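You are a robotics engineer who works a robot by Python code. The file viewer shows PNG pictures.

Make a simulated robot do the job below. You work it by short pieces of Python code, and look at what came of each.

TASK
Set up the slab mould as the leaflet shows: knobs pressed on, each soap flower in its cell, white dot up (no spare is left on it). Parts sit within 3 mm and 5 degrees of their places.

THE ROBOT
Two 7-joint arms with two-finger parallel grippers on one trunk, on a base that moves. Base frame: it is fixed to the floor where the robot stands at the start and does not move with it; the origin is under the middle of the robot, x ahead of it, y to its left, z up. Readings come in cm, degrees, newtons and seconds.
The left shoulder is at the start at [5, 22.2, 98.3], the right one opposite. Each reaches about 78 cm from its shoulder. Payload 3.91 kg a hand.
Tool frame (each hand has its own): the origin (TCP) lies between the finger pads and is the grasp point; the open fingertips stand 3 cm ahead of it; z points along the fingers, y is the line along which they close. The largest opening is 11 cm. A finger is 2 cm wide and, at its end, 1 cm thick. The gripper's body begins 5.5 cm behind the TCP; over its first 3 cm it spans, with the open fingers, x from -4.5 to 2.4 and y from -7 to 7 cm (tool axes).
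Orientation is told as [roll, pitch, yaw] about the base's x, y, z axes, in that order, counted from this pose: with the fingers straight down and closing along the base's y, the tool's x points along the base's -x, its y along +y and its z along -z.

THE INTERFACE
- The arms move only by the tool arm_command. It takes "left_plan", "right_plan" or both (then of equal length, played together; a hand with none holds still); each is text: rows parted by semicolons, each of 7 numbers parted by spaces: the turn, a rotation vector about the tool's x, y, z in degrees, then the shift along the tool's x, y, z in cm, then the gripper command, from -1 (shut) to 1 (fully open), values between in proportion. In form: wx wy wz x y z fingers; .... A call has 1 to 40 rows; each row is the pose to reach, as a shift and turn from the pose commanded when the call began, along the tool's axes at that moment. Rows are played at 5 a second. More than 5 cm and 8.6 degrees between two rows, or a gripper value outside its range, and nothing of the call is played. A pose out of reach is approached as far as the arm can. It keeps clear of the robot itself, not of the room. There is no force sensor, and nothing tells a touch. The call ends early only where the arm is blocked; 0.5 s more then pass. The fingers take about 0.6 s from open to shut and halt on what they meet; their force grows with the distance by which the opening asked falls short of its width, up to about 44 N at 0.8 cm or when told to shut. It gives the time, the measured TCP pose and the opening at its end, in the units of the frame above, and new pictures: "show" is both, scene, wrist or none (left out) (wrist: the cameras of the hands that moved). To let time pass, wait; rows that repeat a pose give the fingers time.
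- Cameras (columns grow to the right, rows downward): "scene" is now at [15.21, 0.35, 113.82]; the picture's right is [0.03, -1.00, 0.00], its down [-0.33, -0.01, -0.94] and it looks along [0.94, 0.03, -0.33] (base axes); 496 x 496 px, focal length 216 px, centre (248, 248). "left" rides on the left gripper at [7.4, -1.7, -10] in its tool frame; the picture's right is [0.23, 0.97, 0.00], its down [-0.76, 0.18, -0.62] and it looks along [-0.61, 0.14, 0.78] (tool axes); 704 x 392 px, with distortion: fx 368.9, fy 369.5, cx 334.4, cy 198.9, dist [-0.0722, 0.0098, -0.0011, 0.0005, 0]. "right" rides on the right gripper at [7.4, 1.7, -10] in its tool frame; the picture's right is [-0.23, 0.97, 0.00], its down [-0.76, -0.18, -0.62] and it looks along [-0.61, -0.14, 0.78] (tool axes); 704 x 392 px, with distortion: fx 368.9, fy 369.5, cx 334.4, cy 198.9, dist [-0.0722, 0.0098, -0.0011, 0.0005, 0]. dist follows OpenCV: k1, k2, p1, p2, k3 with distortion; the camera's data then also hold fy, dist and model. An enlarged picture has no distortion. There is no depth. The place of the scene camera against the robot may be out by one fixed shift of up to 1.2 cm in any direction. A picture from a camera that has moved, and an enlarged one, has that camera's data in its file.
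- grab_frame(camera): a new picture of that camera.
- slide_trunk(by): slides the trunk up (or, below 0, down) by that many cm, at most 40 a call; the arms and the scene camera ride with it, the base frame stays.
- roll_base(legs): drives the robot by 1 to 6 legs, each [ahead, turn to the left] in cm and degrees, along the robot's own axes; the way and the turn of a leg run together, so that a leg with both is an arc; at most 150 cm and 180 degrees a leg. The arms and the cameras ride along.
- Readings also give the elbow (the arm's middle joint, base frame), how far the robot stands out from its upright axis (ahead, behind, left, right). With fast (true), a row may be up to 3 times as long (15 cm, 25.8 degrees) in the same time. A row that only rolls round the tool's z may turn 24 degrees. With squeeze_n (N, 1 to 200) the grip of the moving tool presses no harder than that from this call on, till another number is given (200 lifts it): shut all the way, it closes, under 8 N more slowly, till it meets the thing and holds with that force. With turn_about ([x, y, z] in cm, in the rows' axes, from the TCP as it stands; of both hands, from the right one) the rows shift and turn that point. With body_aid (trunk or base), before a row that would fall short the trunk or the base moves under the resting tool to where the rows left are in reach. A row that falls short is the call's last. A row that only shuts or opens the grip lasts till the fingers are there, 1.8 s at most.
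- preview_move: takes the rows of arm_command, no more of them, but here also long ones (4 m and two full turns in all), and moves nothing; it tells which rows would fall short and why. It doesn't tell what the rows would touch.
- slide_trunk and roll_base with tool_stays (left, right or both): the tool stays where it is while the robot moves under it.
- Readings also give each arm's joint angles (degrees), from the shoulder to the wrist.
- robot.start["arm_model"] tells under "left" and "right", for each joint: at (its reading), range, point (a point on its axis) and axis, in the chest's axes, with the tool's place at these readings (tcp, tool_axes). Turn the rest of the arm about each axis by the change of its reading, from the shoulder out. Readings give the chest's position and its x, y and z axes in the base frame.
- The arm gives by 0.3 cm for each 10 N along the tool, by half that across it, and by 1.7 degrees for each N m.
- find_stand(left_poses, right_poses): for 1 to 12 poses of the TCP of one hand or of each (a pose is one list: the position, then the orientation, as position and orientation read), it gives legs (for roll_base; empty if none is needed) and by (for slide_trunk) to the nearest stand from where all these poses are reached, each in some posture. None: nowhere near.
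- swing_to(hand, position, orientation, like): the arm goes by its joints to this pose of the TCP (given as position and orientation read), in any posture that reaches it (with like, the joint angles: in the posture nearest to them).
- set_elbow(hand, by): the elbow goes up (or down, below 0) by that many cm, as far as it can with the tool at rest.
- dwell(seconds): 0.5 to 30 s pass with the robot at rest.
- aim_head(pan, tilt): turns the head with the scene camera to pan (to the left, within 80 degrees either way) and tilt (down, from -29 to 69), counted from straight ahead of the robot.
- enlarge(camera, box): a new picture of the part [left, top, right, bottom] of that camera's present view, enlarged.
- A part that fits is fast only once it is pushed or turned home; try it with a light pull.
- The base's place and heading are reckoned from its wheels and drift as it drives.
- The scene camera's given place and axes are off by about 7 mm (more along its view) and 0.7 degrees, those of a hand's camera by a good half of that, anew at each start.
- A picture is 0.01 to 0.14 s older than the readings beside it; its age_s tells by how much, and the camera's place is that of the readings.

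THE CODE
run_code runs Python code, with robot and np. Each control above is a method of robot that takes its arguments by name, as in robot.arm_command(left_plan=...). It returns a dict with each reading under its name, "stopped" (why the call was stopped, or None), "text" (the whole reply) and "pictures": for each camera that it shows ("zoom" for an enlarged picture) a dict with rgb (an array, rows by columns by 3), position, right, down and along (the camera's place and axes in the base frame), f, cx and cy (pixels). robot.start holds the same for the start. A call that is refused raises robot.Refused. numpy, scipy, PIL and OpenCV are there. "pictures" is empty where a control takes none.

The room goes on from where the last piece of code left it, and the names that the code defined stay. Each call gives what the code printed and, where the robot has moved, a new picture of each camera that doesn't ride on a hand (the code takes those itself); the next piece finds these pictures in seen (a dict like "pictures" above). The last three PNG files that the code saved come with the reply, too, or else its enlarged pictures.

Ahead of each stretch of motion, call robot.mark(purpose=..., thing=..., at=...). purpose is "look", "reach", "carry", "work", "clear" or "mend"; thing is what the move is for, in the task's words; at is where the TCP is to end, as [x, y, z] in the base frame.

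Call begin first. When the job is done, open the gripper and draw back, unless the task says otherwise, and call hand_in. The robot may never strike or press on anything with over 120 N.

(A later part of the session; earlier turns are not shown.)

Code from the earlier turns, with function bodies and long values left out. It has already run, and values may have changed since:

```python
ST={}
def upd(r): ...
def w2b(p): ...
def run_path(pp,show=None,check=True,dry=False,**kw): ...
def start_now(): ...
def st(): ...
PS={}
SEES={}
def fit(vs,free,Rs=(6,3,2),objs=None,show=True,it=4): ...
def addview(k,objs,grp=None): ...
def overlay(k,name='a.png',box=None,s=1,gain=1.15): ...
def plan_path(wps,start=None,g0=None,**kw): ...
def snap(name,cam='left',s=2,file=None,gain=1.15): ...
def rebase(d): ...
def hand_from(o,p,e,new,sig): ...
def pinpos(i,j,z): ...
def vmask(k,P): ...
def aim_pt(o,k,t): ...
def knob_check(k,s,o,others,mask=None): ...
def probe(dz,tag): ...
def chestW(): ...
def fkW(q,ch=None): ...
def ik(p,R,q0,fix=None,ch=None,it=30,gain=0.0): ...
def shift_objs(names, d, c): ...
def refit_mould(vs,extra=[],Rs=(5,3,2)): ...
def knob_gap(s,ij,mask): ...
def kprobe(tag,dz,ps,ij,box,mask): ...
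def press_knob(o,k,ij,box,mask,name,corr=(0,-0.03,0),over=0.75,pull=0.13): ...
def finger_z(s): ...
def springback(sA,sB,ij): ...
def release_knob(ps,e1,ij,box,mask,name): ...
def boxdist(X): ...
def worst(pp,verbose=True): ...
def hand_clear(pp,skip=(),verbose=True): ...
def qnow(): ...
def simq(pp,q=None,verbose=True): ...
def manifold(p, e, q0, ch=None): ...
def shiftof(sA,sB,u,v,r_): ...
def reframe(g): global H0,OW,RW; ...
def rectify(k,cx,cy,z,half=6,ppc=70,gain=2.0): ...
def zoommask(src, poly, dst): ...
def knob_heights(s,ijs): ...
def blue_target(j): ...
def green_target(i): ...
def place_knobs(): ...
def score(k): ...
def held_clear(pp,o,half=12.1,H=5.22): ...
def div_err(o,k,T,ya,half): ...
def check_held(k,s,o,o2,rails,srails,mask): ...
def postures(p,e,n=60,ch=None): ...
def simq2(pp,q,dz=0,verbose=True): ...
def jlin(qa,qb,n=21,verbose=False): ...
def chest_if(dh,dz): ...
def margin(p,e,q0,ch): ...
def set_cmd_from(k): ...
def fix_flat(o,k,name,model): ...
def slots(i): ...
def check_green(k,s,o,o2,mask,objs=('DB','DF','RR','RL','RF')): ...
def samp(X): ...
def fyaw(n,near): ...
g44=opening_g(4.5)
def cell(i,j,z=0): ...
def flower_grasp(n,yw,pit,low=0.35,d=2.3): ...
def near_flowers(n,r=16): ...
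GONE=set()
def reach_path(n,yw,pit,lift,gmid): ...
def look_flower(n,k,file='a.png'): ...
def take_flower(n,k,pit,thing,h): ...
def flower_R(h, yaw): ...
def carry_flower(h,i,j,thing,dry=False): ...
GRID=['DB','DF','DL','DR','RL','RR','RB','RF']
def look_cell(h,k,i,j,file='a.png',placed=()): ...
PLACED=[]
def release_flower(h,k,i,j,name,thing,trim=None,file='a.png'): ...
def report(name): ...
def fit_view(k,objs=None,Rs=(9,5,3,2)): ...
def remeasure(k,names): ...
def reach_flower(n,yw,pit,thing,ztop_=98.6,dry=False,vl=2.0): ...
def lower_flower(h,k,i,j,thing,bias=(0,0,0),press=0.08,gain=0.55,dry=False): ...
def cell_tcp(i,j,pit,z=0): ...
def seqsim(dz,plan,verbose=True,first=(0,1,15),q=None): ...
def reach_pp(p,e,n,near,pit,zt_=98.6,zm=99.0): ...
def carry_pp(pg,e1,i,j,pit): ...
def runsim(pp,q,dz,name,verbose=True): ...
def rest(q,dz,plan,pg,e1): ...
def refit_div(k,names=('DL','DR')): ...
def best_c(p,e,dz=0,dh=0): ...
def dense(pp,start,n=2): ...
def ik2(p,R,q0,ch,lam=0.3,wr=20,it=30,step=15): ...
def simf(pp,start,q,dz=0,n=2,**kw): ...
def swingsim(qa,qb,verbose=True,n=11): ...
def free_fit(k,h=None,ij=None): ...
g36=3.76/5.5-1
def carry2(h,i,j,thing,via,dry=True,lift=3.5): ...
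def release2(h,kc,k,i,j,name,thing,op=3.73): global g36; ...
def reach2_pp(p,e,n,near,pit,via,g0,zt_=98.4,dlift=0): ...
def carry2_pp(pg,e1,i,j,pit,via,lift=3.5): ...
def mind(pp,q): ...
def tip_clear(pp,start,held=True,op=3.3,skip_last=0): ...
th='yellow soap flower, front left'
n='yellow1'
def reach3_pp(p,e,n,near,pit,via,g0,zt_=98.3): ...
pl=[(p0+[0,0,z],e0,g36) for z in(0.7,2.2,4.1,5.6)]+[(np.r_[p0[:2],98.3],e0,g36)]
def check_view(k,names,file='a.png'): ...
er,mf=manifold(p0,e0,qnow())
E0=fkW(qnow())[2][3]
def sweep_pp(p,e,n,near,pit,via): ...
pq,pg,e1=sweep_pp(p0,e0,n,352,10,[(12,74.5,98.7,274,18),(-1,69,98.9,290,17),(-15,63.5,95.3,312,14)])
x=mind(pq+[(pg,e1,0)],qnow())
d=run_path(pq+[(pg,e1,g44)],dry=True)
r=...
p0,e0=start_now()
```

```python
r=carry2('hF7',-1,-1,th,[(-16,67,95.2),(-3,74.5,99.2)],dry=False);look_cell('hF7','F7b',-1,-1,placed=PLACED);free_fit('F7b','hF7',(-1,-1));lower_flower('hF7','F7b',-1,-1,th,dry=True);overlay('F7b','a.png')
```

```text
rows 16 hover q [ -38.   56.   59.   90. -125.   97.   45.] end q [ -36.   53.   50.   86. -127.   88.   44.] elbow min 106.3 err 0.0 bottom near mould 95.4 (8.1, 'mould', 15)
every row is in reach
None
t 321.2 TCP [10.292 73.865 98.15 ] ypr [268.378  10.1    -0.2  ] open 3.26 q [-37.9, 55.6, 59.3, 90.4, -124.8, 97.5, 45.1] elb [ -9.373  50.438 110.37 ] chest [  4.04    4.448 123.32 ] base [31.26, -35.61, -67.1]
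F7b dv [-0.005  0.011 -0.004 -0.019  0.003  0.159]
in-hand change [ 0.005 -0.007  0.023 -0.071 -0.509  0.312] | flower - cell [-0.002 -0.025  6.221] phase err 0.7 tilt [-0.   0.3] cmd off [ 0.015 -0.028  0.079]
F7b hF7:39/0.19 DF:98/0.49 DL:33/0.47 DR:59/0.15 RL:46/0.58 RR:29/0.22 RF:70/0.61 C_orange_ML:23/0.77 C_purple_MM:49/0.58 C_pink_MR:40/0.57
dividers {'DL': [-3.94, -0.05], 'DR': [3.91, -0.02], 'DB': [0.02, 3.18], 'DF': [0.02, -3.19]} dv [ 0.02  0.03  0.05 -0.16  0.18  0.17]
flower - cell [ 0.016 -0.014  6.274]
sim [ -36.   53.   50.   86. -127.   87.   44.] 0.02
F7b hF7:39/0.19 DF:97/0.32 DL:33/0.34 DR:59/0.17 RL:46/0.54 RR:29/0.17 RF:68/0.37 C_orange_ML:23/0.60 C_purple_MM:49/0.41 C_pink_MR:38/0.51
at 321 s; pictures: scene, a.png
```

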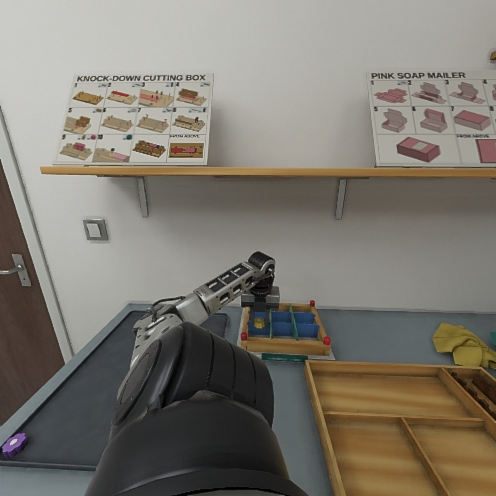

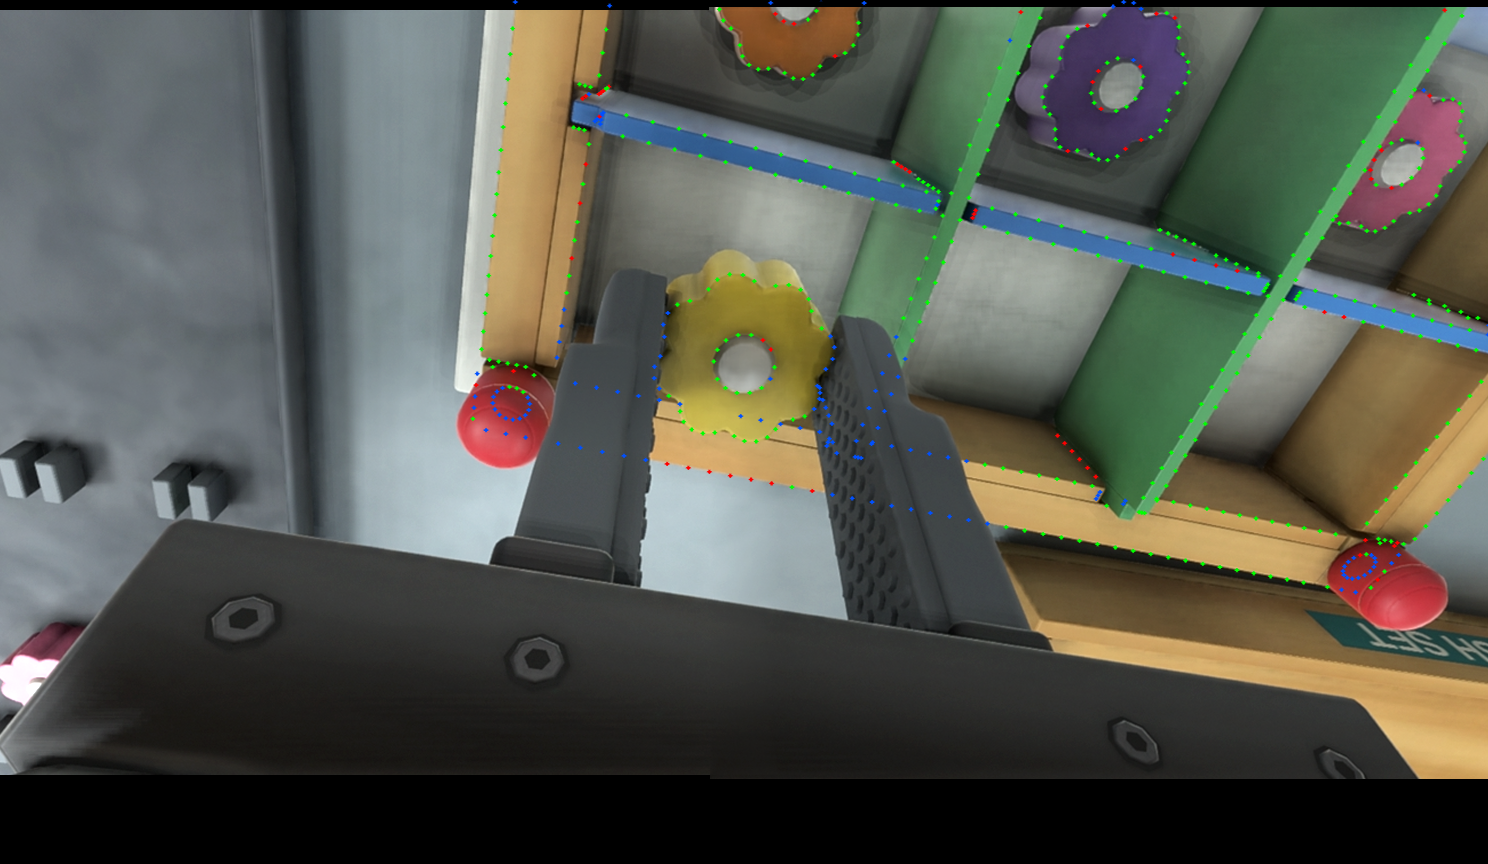

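```python
lower_flower('hF7','F7b',-1,-1,th,gain=0.6,press=0.0);look_cell('hF7','F7c',-1,-1,placed=PLACED);free_fit('F7c','hF7',(-1,-1));overlay('F7c','a.png')
```

```text
sim [ -36.   53.   50.   86. -127.   88.   44.] 0.02
None
t 322.9 TCP [10.258 73.79  91.83 ] ypr [268.378  10.2    -0.1  ] open 3.26 q [-36.0, 52.8, 50.2, 86.3, -127.1, 88.0, 44.9] elb [ -9.599  49.504 109.27 ] chest [  4.038   4.438 123.32 ] base [31.26, -35.61, -67.1]
F7c dv [-0.072 -0.028  0.053 -0.156  0.12   0.088]
in-hand change [-0.016 -0.007  0.015 -0.013  0.375 -0.223] | flower - cell [0.032 0.009 0.088] phase err 0.4 tilt [0.2 0. ] cmd off [ 0.069 -0.014  0.202]
F7c hF7:40/0.22 DF:64/0.35 DL:34/0.61 DR:23/0.54 RL:42/0.67 RF:32/0.39 C_orange_ML:20/0.39 C_purple_MM:41/0.61
dividers {'DL': [-3.95, -0.04], 'DR': [3.9, -0.02], 'DB': [0.02, 3.18], 'DF': [0.03, -3.19]} dv [-0.07 -0.03  0.05 -0.18  0.12  0.1 ]
flower - cell [0.034 0.009 0.087]
F7c hF7:40/0.22 DF:64/0.35 DL:34/0.45 DR:23/0.51 RL:43/0.72 RF:32/0.41 C_orange_ML:20/0.40 C_purple_MM:40/0.58
at 323 s; pictures: scene, a.png
```

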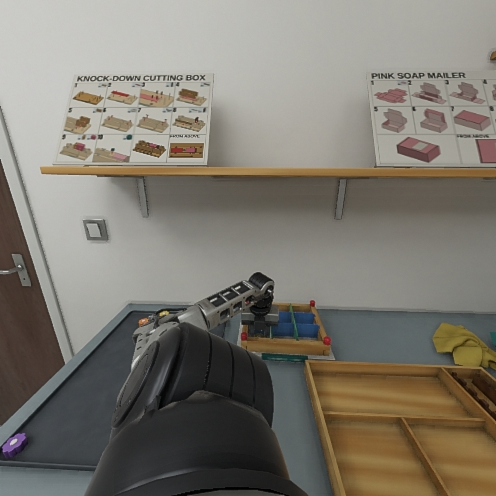

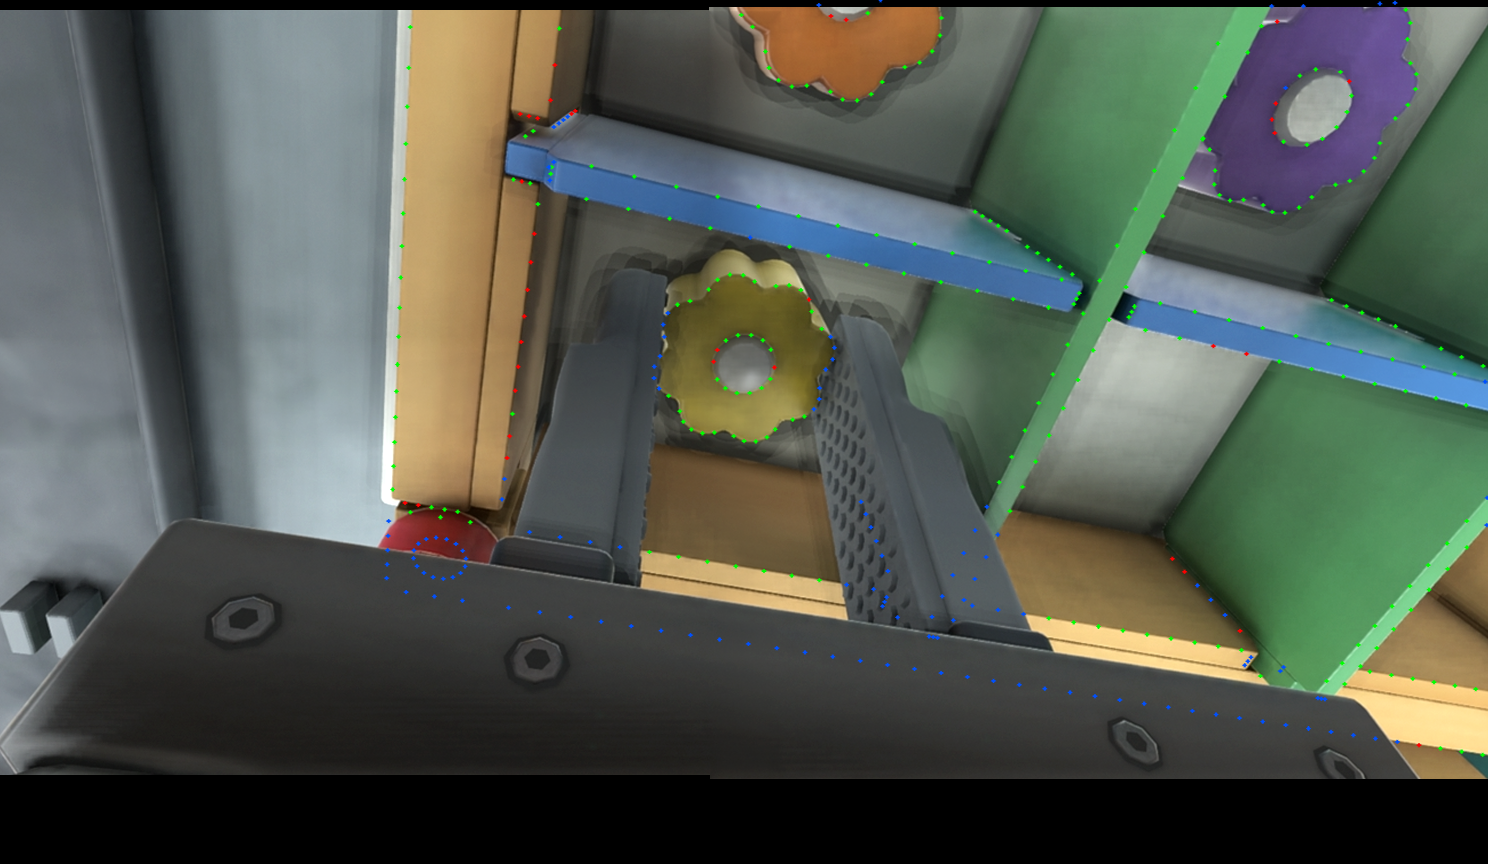

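```python
release2('hF7','F7c','F7d',-1,-1,'C_yellow_FL',th)
th='pink soap flower, front middle';n='pink3';p0,e0=start_now();print(fyaw(n,267))
for pit in(10,16):
    pq,pg,e1=reach3_pp(p0,e0,n,267,pit,[(4,67.5,99.2,268,pit),(-2,62,97.5,268,pit)],g36,zt_=98.9);q,m,er=mind(pq+[(pg,e1,0)],qnow());o=simq(pq+[(pg,e1,0)],verbose=False)
    print('pit',pit,len(pq),q.round(),round(er,2),'elbow min',round(min(x[1][2] for x in o),1),tip_clear(pq[5:],pq[4][:2],False,4.5),run_path(pq+[(pg,e1,g44)],dry=True))
    pp,p,e=carry2_pp(pg,e1,0,-1,pit,[(2,60,96),(11,65.5,99.1)]);q1,m,er=mind(pp,q);print('   carry',q1.round(),round(m),round(er,2),tip_clear(pp,(pg,e1),skip_last=5))
    pq2,pg2,e2=reach3_pp(p,e,'orange2',309,16,[(10,74,98.7,277,13),(0,73.8,98.7,290,15)],g36,zt_=98.4);q2_,m,er=mind(pq2+[(pg2,e2,0)],q1);print('   reach orange',q2_.round(),round(m),round(er,2))
    pp,p,e=carry2_pp(pg2,e2,1,-1,16,[(-6,66,94.8),(3,63.3,96.3),(13,65.3,99.0)]);q3_,m,er=mind(pp,q2_);print('   carry',q3_.round(),round(m),round(er,2),tip_clear(pp,(pg2,e2),skip_last=5))
```

```text
t 323.7 TCP [10.268 73.788 91.81 ] ypr [268.378  10.2    -0.1  ] open 3.81 q [-36.0, 52.8, 50.3, 86.4, -127.1, 87.9, 44.9] elb [ -9.599  49.504 109.27 ] chest [  4.042   4.457 123.32 ] base [31.26, -35.61, -67.1]
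DL [-3.89 -0.03] moved [0.06 0.01 0.16]
DR [ 3.96 -0.02] moved [ 0.05 -0.    0.  ]
dividers {'DL': [-3.89, -0.02], 'DR': [3.96, -0.02], 'DB': [0.02, 3.18], 'DF': [0.03, -3.19]} dv [-0.05 -0.02  0.   -0.12  0.11  0.13]
C_yellow_FL (-1, -1) offset cm [0.058 0.003] turn 0.5
F7d C_yellow_FL:49/0.30 DF:63/0.34 DL:34/0.31 DR:22/0.37 RL:42/0.79 RF:33/0.53 C_orange_ML:20/0.46 C_purple_MM:37/0.63
267.38002549672046
pit 10 14 [ -56.   -4.   77.  124. -129.   88.   17.] 0.0 elbow min 106.3 (1.5, 'knob', array([ 8.2, 71.8, 99. ])) every row is in reach
   carry [ -26.   64.   30.   81. -121.   83.   56.] 23 0.01 (1.0, 'grid', array([15.1, 70.1, 98.8]))
   reach orange [ -47.   30.   78.   84. -141.   87.   52.] 23 0.0
   carry [  -0.   70.   -0.   78. -125.   79.   67.] 15 0.02 (0.9, 'grid', array([21.9, 70.7, 98.7]))
pit 16 14 [ -57.   -9.   76.  127. -132.   80.   16.] 0.0 elbow min 106.6 (1.5, 'knob', array([ 8.2, 71.8, 99. ])) every row is in reach
   carry [ -21.   56.   34.   87. -135.   87.   55.] 31 0.0 (1.0, 'grid', array([15. , 70. , 98.8]))
   reach orange [ -42.   29.   81.   84. -146.   90.   49.] 30 0.01
   carry [  -0.   69.   -0.   78. -125.   79.   67.] 15 0.02 (0.9, 'grid', array([21.9, 70.7, 98.7]))
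at 324 s; pictures: scene, a.png
```

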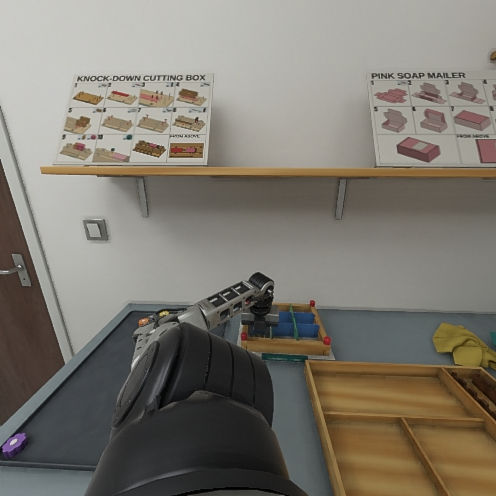

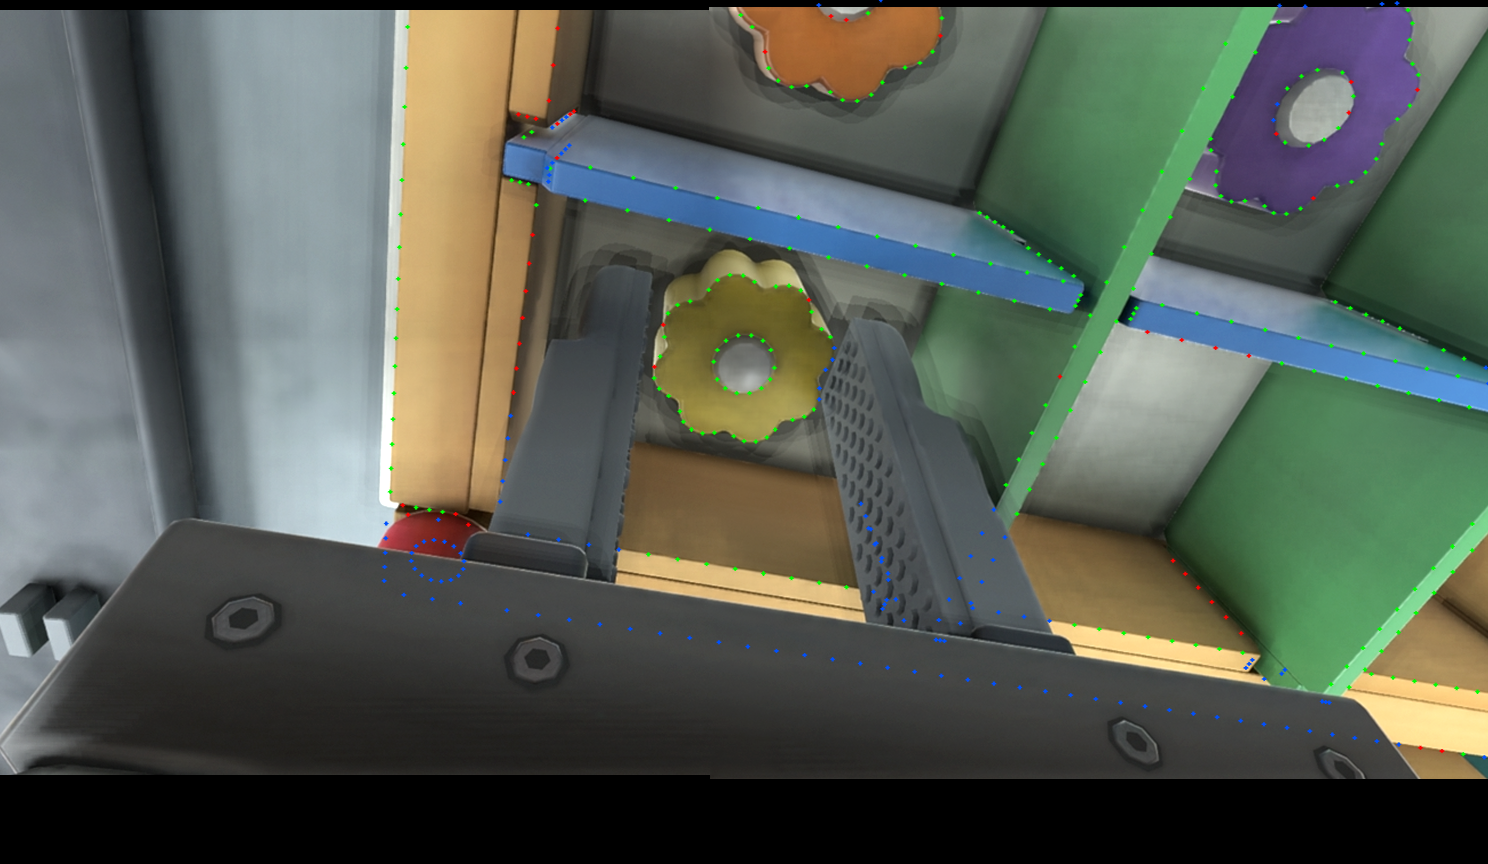

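```python
pq,pg,e1=reach3_pp(p0,e0,n,267,13,[(4,67.5,99.2,268,12),(-2,62,97.5,268,13)],g36,zt_=98.9)
print(mind(pq+[(pg,e1,0)],qnow())[0].round(),tip_clear(pq[5:],pq[4][:2],False,4.5));d=run_path(pq+[(pg,e1,g44)],dry=True);print(d);assert 'every row' in d
robot.mark(purpose='reach',thing=th,at=[round(float(v),2) for v in w2b(pq[-1][0])]);r=run_path(pq);print(r['stopped']);st();look_flower(n,'F8a')
```

```text
[ -56.   -6.   77.  126. -130.   84.   16.] (1.5, 'knob', array([ 8.2, 71.8, 99. ]))
every row is in reach
None
t 327.0 TCP [-11.382  52.31   93.69 ] ypr [267.278  13.2    -0.1  ] open 4.49 q [-51.7, -6.5, 85.7, 129.7, -128.9, 94.3, 13.6] elb [-18.209  20.9   104.64 ] chest [  4.042   4.457 123.34 ] base [31.26, -35.61, -67.1]
F8a dv [-0.107 -0.041 -0.015 -0.015  0.014  0.009]
pink3 [-11.465  53.116  19.737] moved [ 0.012  0.005 -0.143] cmd off [ 0.056 -0.168  0.103]
F8a pink3:52/0.37
at 327 s; pictures: scene, a.png
```

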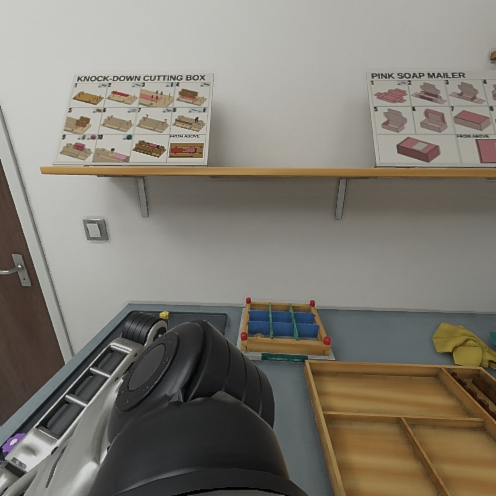

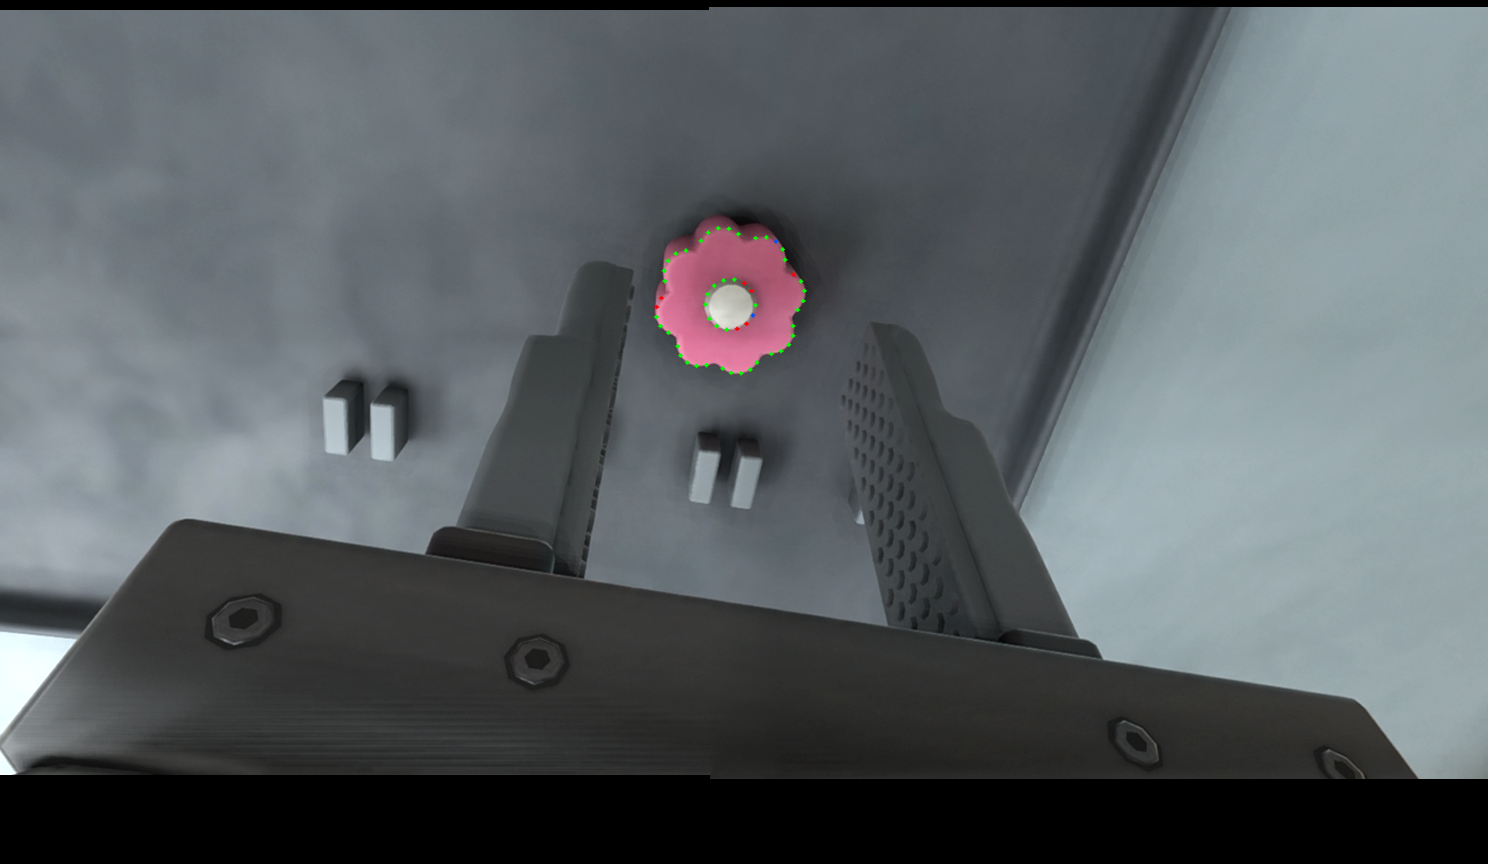

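```python
take_flower(n,'F8a',13,th,'hF8');p0,e0=start_now();via=[(1,59.5,96.2),(11,65.3,99.2)]
pp,p,e=carry2_pp(p0,e0,0,-1,13,via);q1,m,er=mind(pp,qnow());tc=tip_clear(pp,(p0,e0),skip_last=5);print(q1.round(),round(m),er,tc)
assert er<0.1 and tc[0]>=0.8 and m>14
r=carry2('hF8',0,-1,th,via,dry=False);look_cell('hF8','F8b',0,-1,placed=PLACED);free_fit('F8b','hF8',(0,-1));lower_flower('hF8','F8b',0,-1,th,dry=True);overlay('F8b','a.png')
```

```text
t 329.0 TCP [-11.362  52.632  90.27 ] ypr [267.278  13.1    -0.1  ] open 3.24 q [-49.7, -7.9, 81.3, 125.9, -133.4, 89.4, 11.5] elb [-17.182  20.352 104.1  ] chest [  4.042   4.457 123.34 ] base [31.26, -35.61, -67.1]
hF8 [  0.294   0.     -3.575 -12.04    4.938 111.979]
[ -25.   61.   32.   84. -127.   84.   56.] 26 0.007443333378454719 (1.0, 'grid', array([15.1, 70. , 98.8]))
rows 11 hover q [ -27.   64.   41.   88. -125.   93.   56.] end q [ -25.   61.   32.   84. -127.   84.   56.] elbow min 102.4 err 0.01 bottom near mould 93.0 (7.9, 'mould', 10)
every row is in reach
None
t 332.3 TCP [18.212 73.346 97.97 ] ypr [267.978  13.     -0.1  ] open 3.24 q [-32.0, 66.1, 42.9, 88.9, -121.5, 90.8, 57.8] elb [ -6.028  53.626 113.25 ] chest [  4.042   4.457 123.28 ] base [31.26, -35.61, -67.1]
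F8b dv [-0.152  0.038  0.013 -0.038  0.083  0.15 ]
in-hand change [ 0.003 -0.013 -0.017 -0.105 -0.075  0.192] | flower - cell [ 0.039 -0.029  6.015] phase err 0.3 tilt [-0.1  0.2] cmd off [ 0.055 -0.022 -0.087]
F8b hF8:39/0.19 DF:113/0.43 DL:35/0.19 DR:34/0.38 RL:35/0.54 RR:67/0.43 RF:65/0.70 C_purple_MM:25/0.51 C_pink_MR:53/0.35 C_yellow_FL:53/0.37
dividers {'DL': [-3.9, -0.03], 'DR': [3.95, -0.01], 'DB': [0.02, 3.18], 'DF': [0.03, -3.19]} dv [-0.16  0.03  0.01  0.    0.05  0.17]
flower - cell [ 0.033 -0.033  6.013]
sim [ -30.   65.   32.   84. -123.   81.   59.] 0.02
F8b hF8:39/0.19 DF:114/0.36 DL:35/0.18 DR:34/0.32 RL:35/0.47 RR:67/0.37 RF:65/0.67 C_purple_MM:25/0.50 C_pink_MR:53/0.37 C_yellow_FL:53/0.26
at 332 s; pictures: scene, a.png
```

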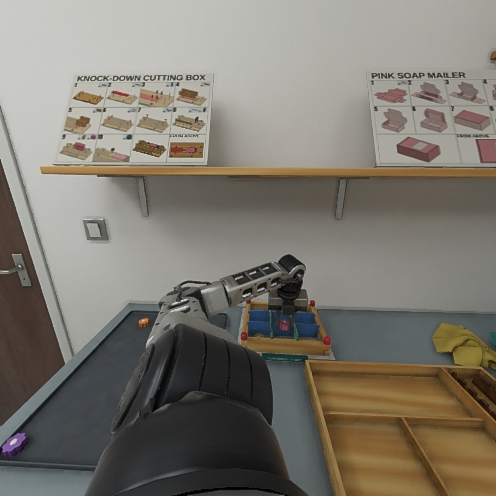

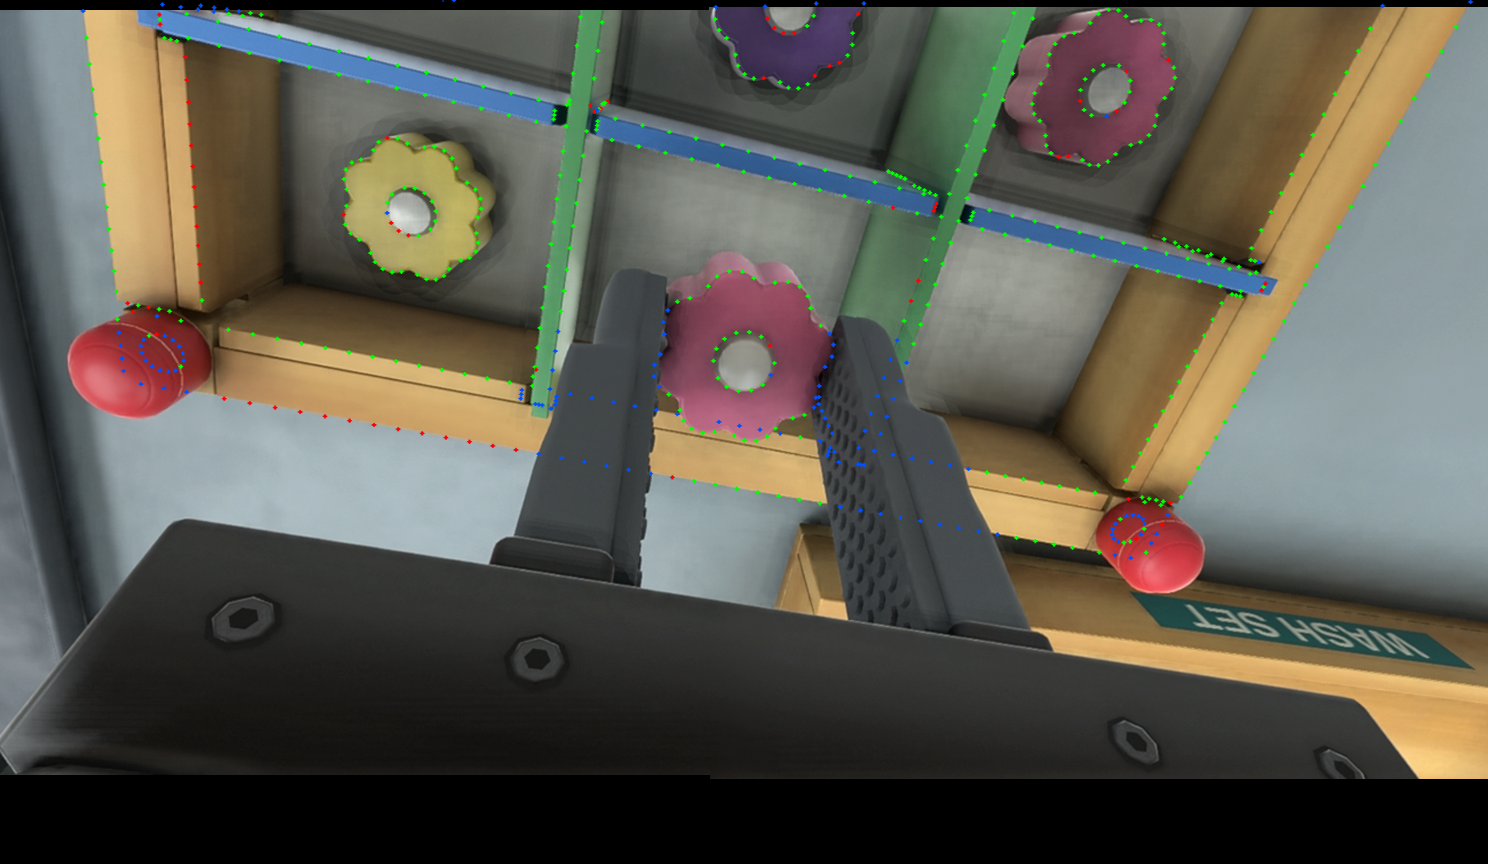

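```python
lower_flower('hF8','F8b',0,-1,th,bias=(0.02,0,0),gain=0.6,press=0.14);look_cell('hF8','F8c',0,-1,placed=PLACED);free_fit('F8c','hF8',(0,-1));overlay('F8c','a.png')
```

```text
sim [ -29.   65.   32.   84. -123.   81.   59.] 0.02
None
t 333.9 TCP [18.136 73.482 91.86 ] ypr [267.978  13.      0.   ] open 3.24 q [-29.5, 64.4, 32.4, 84.6, -123.0, 81.3, 58.4] elb [ -6.003  53.001 112.16 ] chest [  4.038   4.438 123.28 ] base [31.26, -35.61, -67.1]
F8c dv [ 0.097  0.1   -0.041 -0.035  0.007  0.212]
in-hand change [ 0.006 -0.01  -0.005  0.249  0.276 -0.436] | flower - cell [0.041 0.034 0.02 ] phase err -0.1 tilt [0.3 0.1] cmd off [0.075 0.023 0.078]
F8c hF8:40/0.27 DF:96/0.50 DL:37/0.26 DR:36/0.45 RR:34/0.28 RF:34/0.15 C_purple_MM:18/0.49 C_pink_MR:38/0.40 C_yellow_FL:53/0.44
dividers {'DL': [-3.9, -0.02], 'DR': [3.96, -0.02], 'DB': [0.02, 3.18], 'DF': [0.03, -3.18]} dv [ 0.1   0.11 -0.03 -0.1   0.06  0.2 ]
flower - cell [0.045 0.036 0.026]
F8c hF8:40/0.27 DF:96/0.31 DL:37/0.40 DR:36/0.30 RR:34/0.28 RF:35/0.16 C_purple_MM:18/0.33 C_pink_MR:38/0.35 C_yellow_FL:53/0.47
at 334 s; pictures: scene, a.png
```

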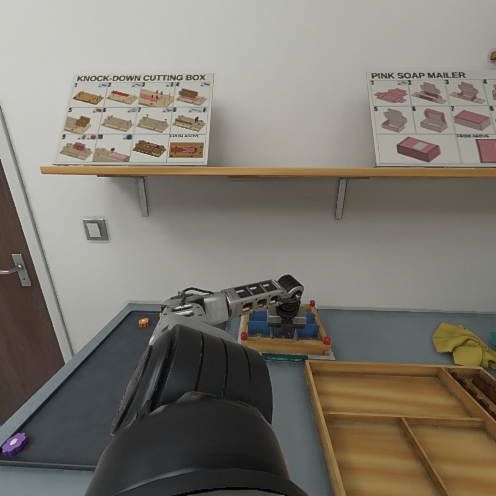

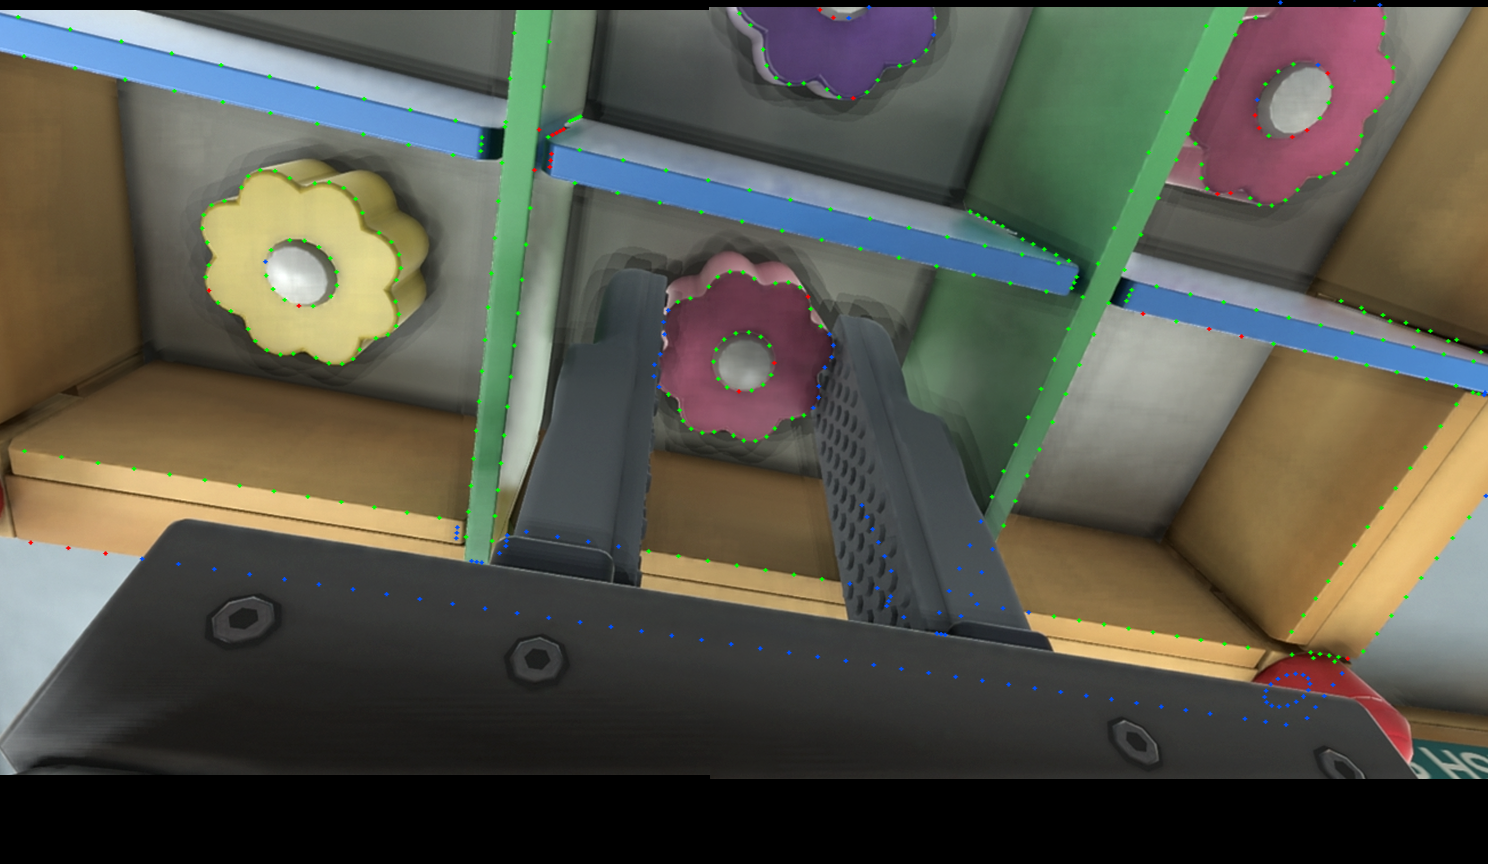

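```python
release2('hF8','F8c','F8d',0,-1,'C_pink_FM',th)
th='orange soap flower, front right';n='orange2';p0,e0=start_now()
for pit,near in((16,309),(16,264),(18,264)):
    y_=fyaw(n,near);f=lambda s:268+(y_-268)*s
    pq,pg,e1=reach3_pp(p0,e0,n,near,pit,[(10,74,98.7,f(.25),13),(0,74,98.9,f(.55),15)],g36,zt_=98.4);q,m,er=mind(pq+[(pg,e1,0)],qnow());print(pit,round(y_),'reach',q.round(),round(m),round(er,2),tip_clear(pq[5:],pq[4][:2],False,4.5))
    for via in([(-6,66,94.8),(3,63.3,96.3),(13,65.3,99.0)],[(-7,65,94.3),(4,62.3,95.2),(16,64.5,98.9)],[(-9,72,95.5),(-1,73.5,99.1)]):
        pp,p,e=carry2_pp(pg,e1,1,-1,pit,via);q3_,m,er=mind(pp,q);print('   carry',len(pp),q3_.round(),round(m),round(er,2),tip_clear(pp,(pg,e1),skip_last=5),hand_clear([(p,e,0)],verbose=False))
```

```text
t 334.5 TCP [18.138 73.492 91.86 ] ypr [267.978  13.1     0.   ] open 3.76 q [-29.6, 64.4, 32.4, 84.6, -123.1, 81.3, 58.5] elb [ -6.003  53.001 112.16 ] chest [  4.042   4.457 123.28 ] base [31.26, -35.61, -67.1]
DL [-3.91 -0.03] moved [-0.01 -0.   -0.13]
DR [ 3.98 -0.02] moved [ 0.02 -0.    0.15]
dividers {'DL': [-3.9, -0.02], 'DR': [3.97, -0.02], 'DB': [0.02, 3.18], 'DF': [0.03, -3.19]} dv [ 0.11  0.13 -0.04 -0.07  0.04  0.19]
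C_pink_FM (0, -1) offset cm [0.059 0.056] turn -0.1
F8d C_pink_FM:49/0.30 DF:97/0.29 DL:33/0.44 DR:34/0.29 RR:35/0.36 RF:34/0.15 C_purple_MM:20/0.30 C_pink_MR:39/0.48 C_yellow_FL:53/0.51
16 309 reach [ -48.   30.   78.   84. -140.   87.   53.] 24 0.0 (1.8, 'grid', array([15.8, 73.7, 98.4]))
   carry 16 [  -0.   69.   -0.   78. -125.   79.   67.] 15 0.02 (0.9, 'grid', array([21.9, 70.7, 98.7])) (1.7, 'mould', 0)
   carry 17 [   0.   67.    3.   78. -128.   81.   65.] 18 0.01 (0.9, 'grid', array([22.7, 70.3, 98.7])) (1.7, 'mould', 0)
   carry 15 [   2.   76.  -10.   78. -118.   74.   70.] 5 0.02 (0.8, 'grid', array([21.1, 73.2, 98.6])) (1.7, 'mould', 0)
16 264 reach [ -52.   27.   81.   82. -125.   78.    3.] 24 0.0 (1.8, 'grid', array([15.8, 73.7, 98.4]))
   carry 16 [   0.   65.    5.   78. -130.   83.   64.] 20 0.02 (0.9, 'grid', array([21.9, 70.7, 98.7])) (1.7, 'mould', 0)
   carry 17 [   0.   67.    3.   78. -128.   81.   65.] 18 0.01 (0.9, 'grid', array([22.6, 70.3, 98.7])) (1.7, 'mould', 0)
   carry 16 [   1.   75.   -9.   78. -119.   74.   70.] 6 0.01 (0.7, 'grid', array([21.7, 73.2, 98.6])) (1.7, 'mould', 0)
18 264 reach [ -52.   26.   81.   84. -126.   77.    3.] 24 0.0 (1.8, 'grid', array([15.8, 73.7, 98.4]))
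   carry 16 [  -1.   63.    7.   80. -134.   83.   64.] 22 0.01 (0.9, 'grid', array([21.9, 70.6, 98.7])) (1.7, 'mould', 0)
   carry 17 [  -0.   62.    8.   80. -135.   84.   64.] 23 0.01 (0.9, 'grid', array([22.6, 70.2, 98.7])) (1.7, 'mould', 0)
   carry 16 [  -1.   74.   -5.   80. -122.   75.   71.] 9 0.01 (0.7, 'grid', array([21.7, 73.2, 98.6])) (1.7, 'mould', 0)
at 335 s; pictures: scene, a.png
```

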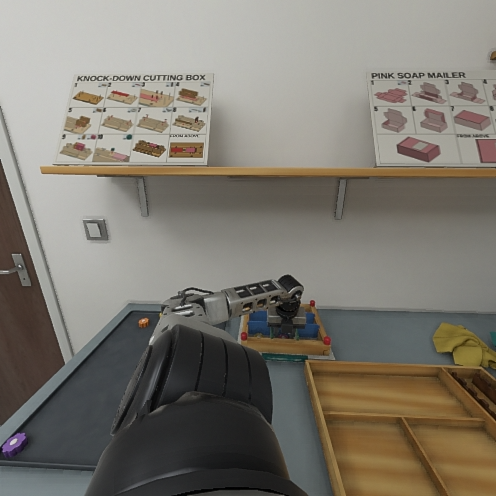

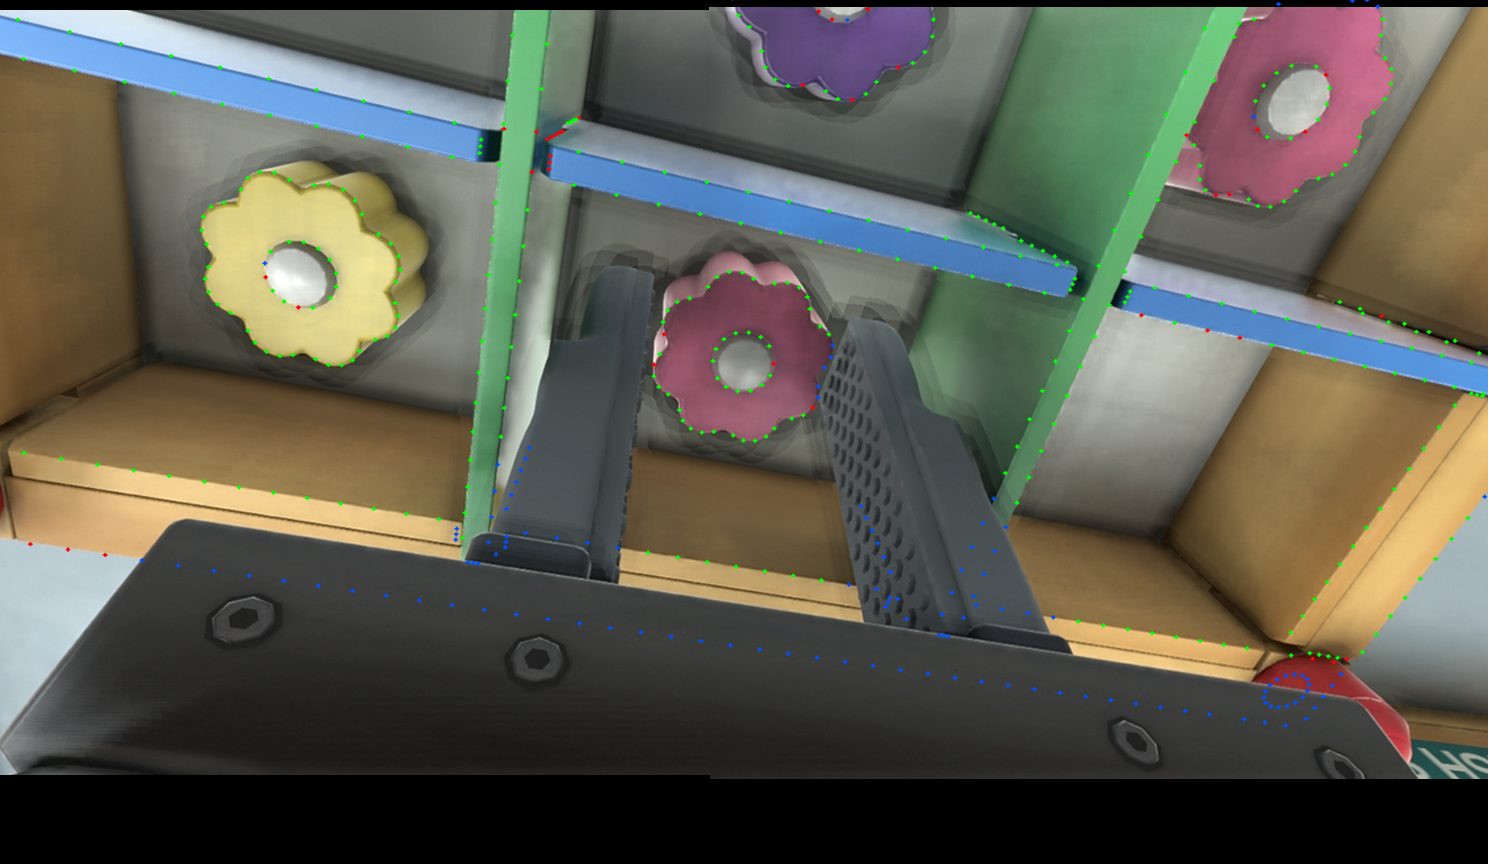

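```python
pq,pg,e1=reach3_pp(p0,e0,n,264,16,[(10,73.8,98.8,267,14),(0,73.5,99.0,266,15)],g36,zt_=98.4)
print(tip_clear(pq[5:],pq[4][:2],False,4.5));d=run_path(pq+[(pg,e1,g44)],dry=True);print(d);assert 'every row' in d
robot.mark(purpose='reach',thing=th,at=[round(float(v),2) for v in w2b(pq[-1][0])]);r=run_path(pq);print(r['stopped']);st();look_flower(n,'F9a')
```

```text
(1.8, 'grid', array([16.3, 73.6, 98.4]))
every row is in reach
None
t 337.9 TCP [-15.382  71.832  93.58 ] ypr [264.878  16.1     0.2  ] open 4.55 q [-52.5, 27.4, 85.9, 85.8, -125.4, 84.5, 3.6] elb [-18.362  38.093 107.72 ] chest [  4.032   4.459 123.32 ] base [31.26, -35.61, -67.1]
F9a dv [-0.063 -0.014 -0.09  -0.006  0.009  0.002]
orange2 [-15.242  72.53   16.902] moved [ 0.007  0.002 -0.043] cmd off [-0.046 -0.216  0.077]
F9a orange2:53/0.51
at 338 s; pictures: scene, a.png
```

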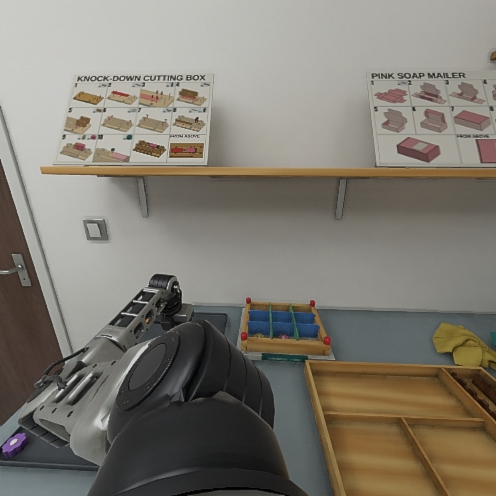

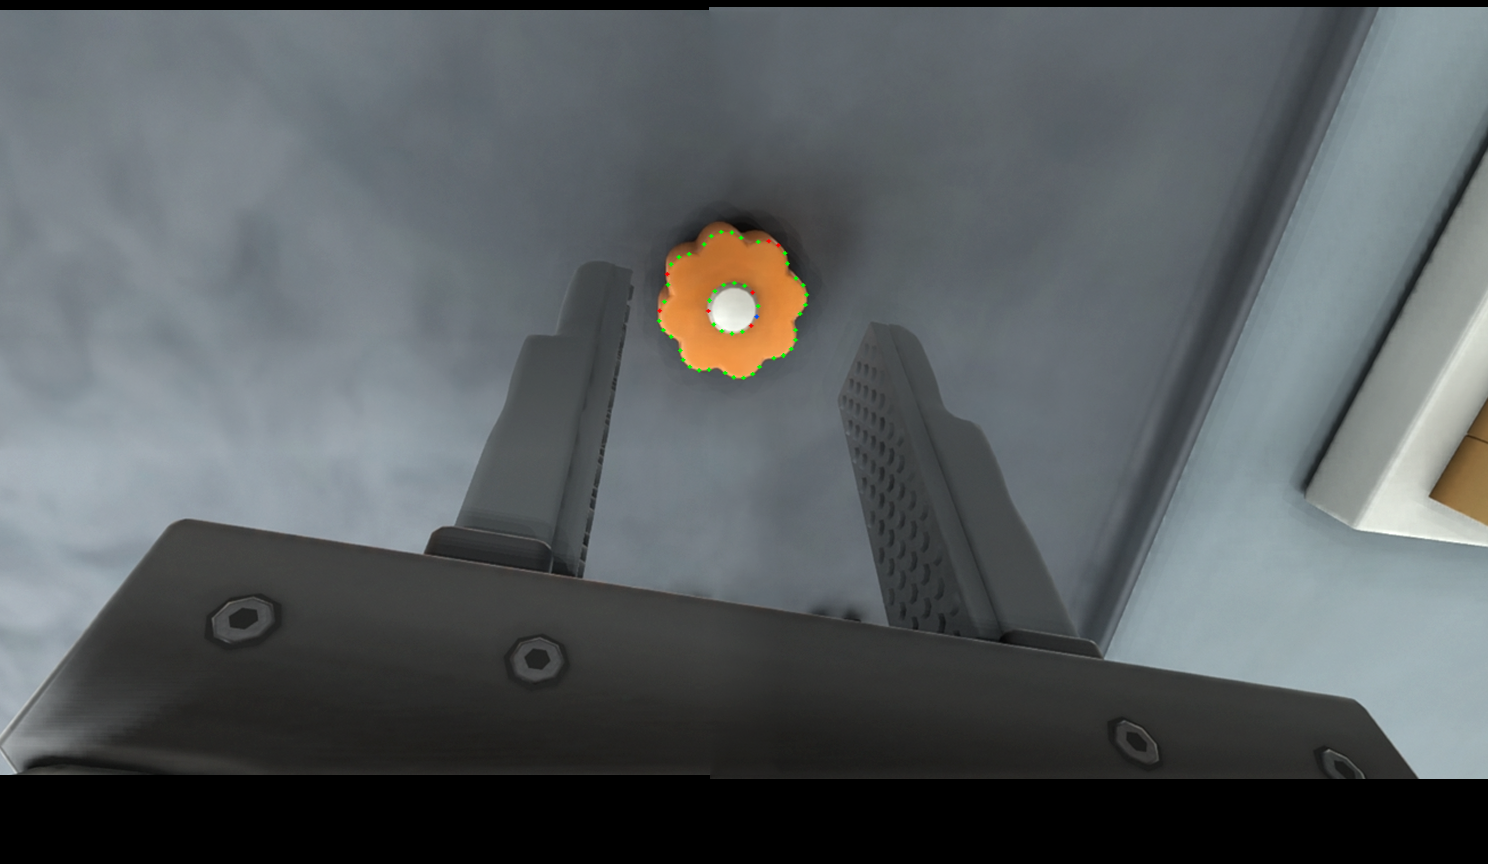

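```python
take_flower(n,'F9a',16,th,'hF9');p0,e0=start_now();via=[(-6,66,94.8),(3,63.2,96.3),(13,65.2,99.1)]
pp,p,e=carry2_pp(p0,e0,1,-1,16,via);q1,m,er=mind(pp,qnow());tc=tip_clear(pp,(p0,e0),skip_last=5);print(q1.round(),round(m),er,tc)
assert er<0.1 and tc[0]>=0.8 and m>12
r=carry2('hF9',1,-1,th,via,dry=False);look_cell('hF9','F9b',1,-1,placed=PLACED);free_fit('F9b','hF9',(1,-1));lower_flower('hF9','F9b',1,-1,th,dry=True);overlay('F9b','a.png')
```

```text
t 340.6 TCP [-15.296  72.02   90.18 ] ypr [264.378  15.9     0.   ] open 3.24 q [-50.3, 27.1, 82.1, 82.1, -126.8, 79.9, 2.0] elb [-17.949  38.179 106.59 ] chest [  4.042   4.457 123.32 ] base [31.26, -35.61, -67.1]
hF9 [  0.369   0.     -3.585 -14.838   6.055 111.711]
[   0.   67.    3.   78. -128.   81.   65.] 18 0.014819752194590538 (0.9, 'grid', array([21.9, 70.6, 98.8]))
rows 13 hover q [  -1.   72.    9.   83. -123.   88.   66.] end q [   0.   67.    3.   78. -128.   81.   65.] elbow min 104.5 err 0.01 bottom near mould 92.8 (7.6, 'mould', 3)
every row is in reach
None
t 343.9 TCP [26.138 73.182 98.13 ] ypr [268.278  15.9    -0.1  ] open 3.24 q [-5.3, 81.8, 2.1, 82.6, -112.8, 80.2, 70.3] elb [ -0.344  56.213 119.15 ] chest [  4.109   4.435 123.17 ] base [31.26, -35.61, -67.1]
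F9b dv [-0.031  0.227 -0.044 -0.067  0.068  0.108]
in-hand change [ 0.109 -0.019 -0.061  0.138  0.012  0.379] | flower - cell [0.041 0.079 6.129] phase err 0.6 tilt [0.1 0.1] cmd off [0.08  0.176 0.099]
F9b hF9:39/0.36 DF:88/0.32 DL:35/0.45 DR:35/0.39 RR:44/0.52 RF:59/0.76 C_purple_MM:6/1.00 C_pink_MR:33/0.69 C_yellow_FL:45/0.55 C_pink_FM:52/0.46
dividers {'DL': [-3.94, -0.03], 'DR': [3.95, -0.01], 'DB': [0.02, 3.18], 'DF': [0.03, -3.19]} dv [-0.06  0.22 -0.01  0.01 -0.07  0.14]
flower - cell [0.019 0.078 6.165]
sim [   0.   74.   -6.   78. -120.   75.   69.] 0.01
F9b hF9:39/0.36 DF:88/0.30 DL:34/0.50 DR:35/0.36 RR:43/0.36 RF:59/0.58 C_purple_MM:6/0.44 C_pink_MR:33/0.46 C_yellow_FL:47/0.49 C_pink_FM:53/0.28
at 344 s; pictures: scene, a.png
```

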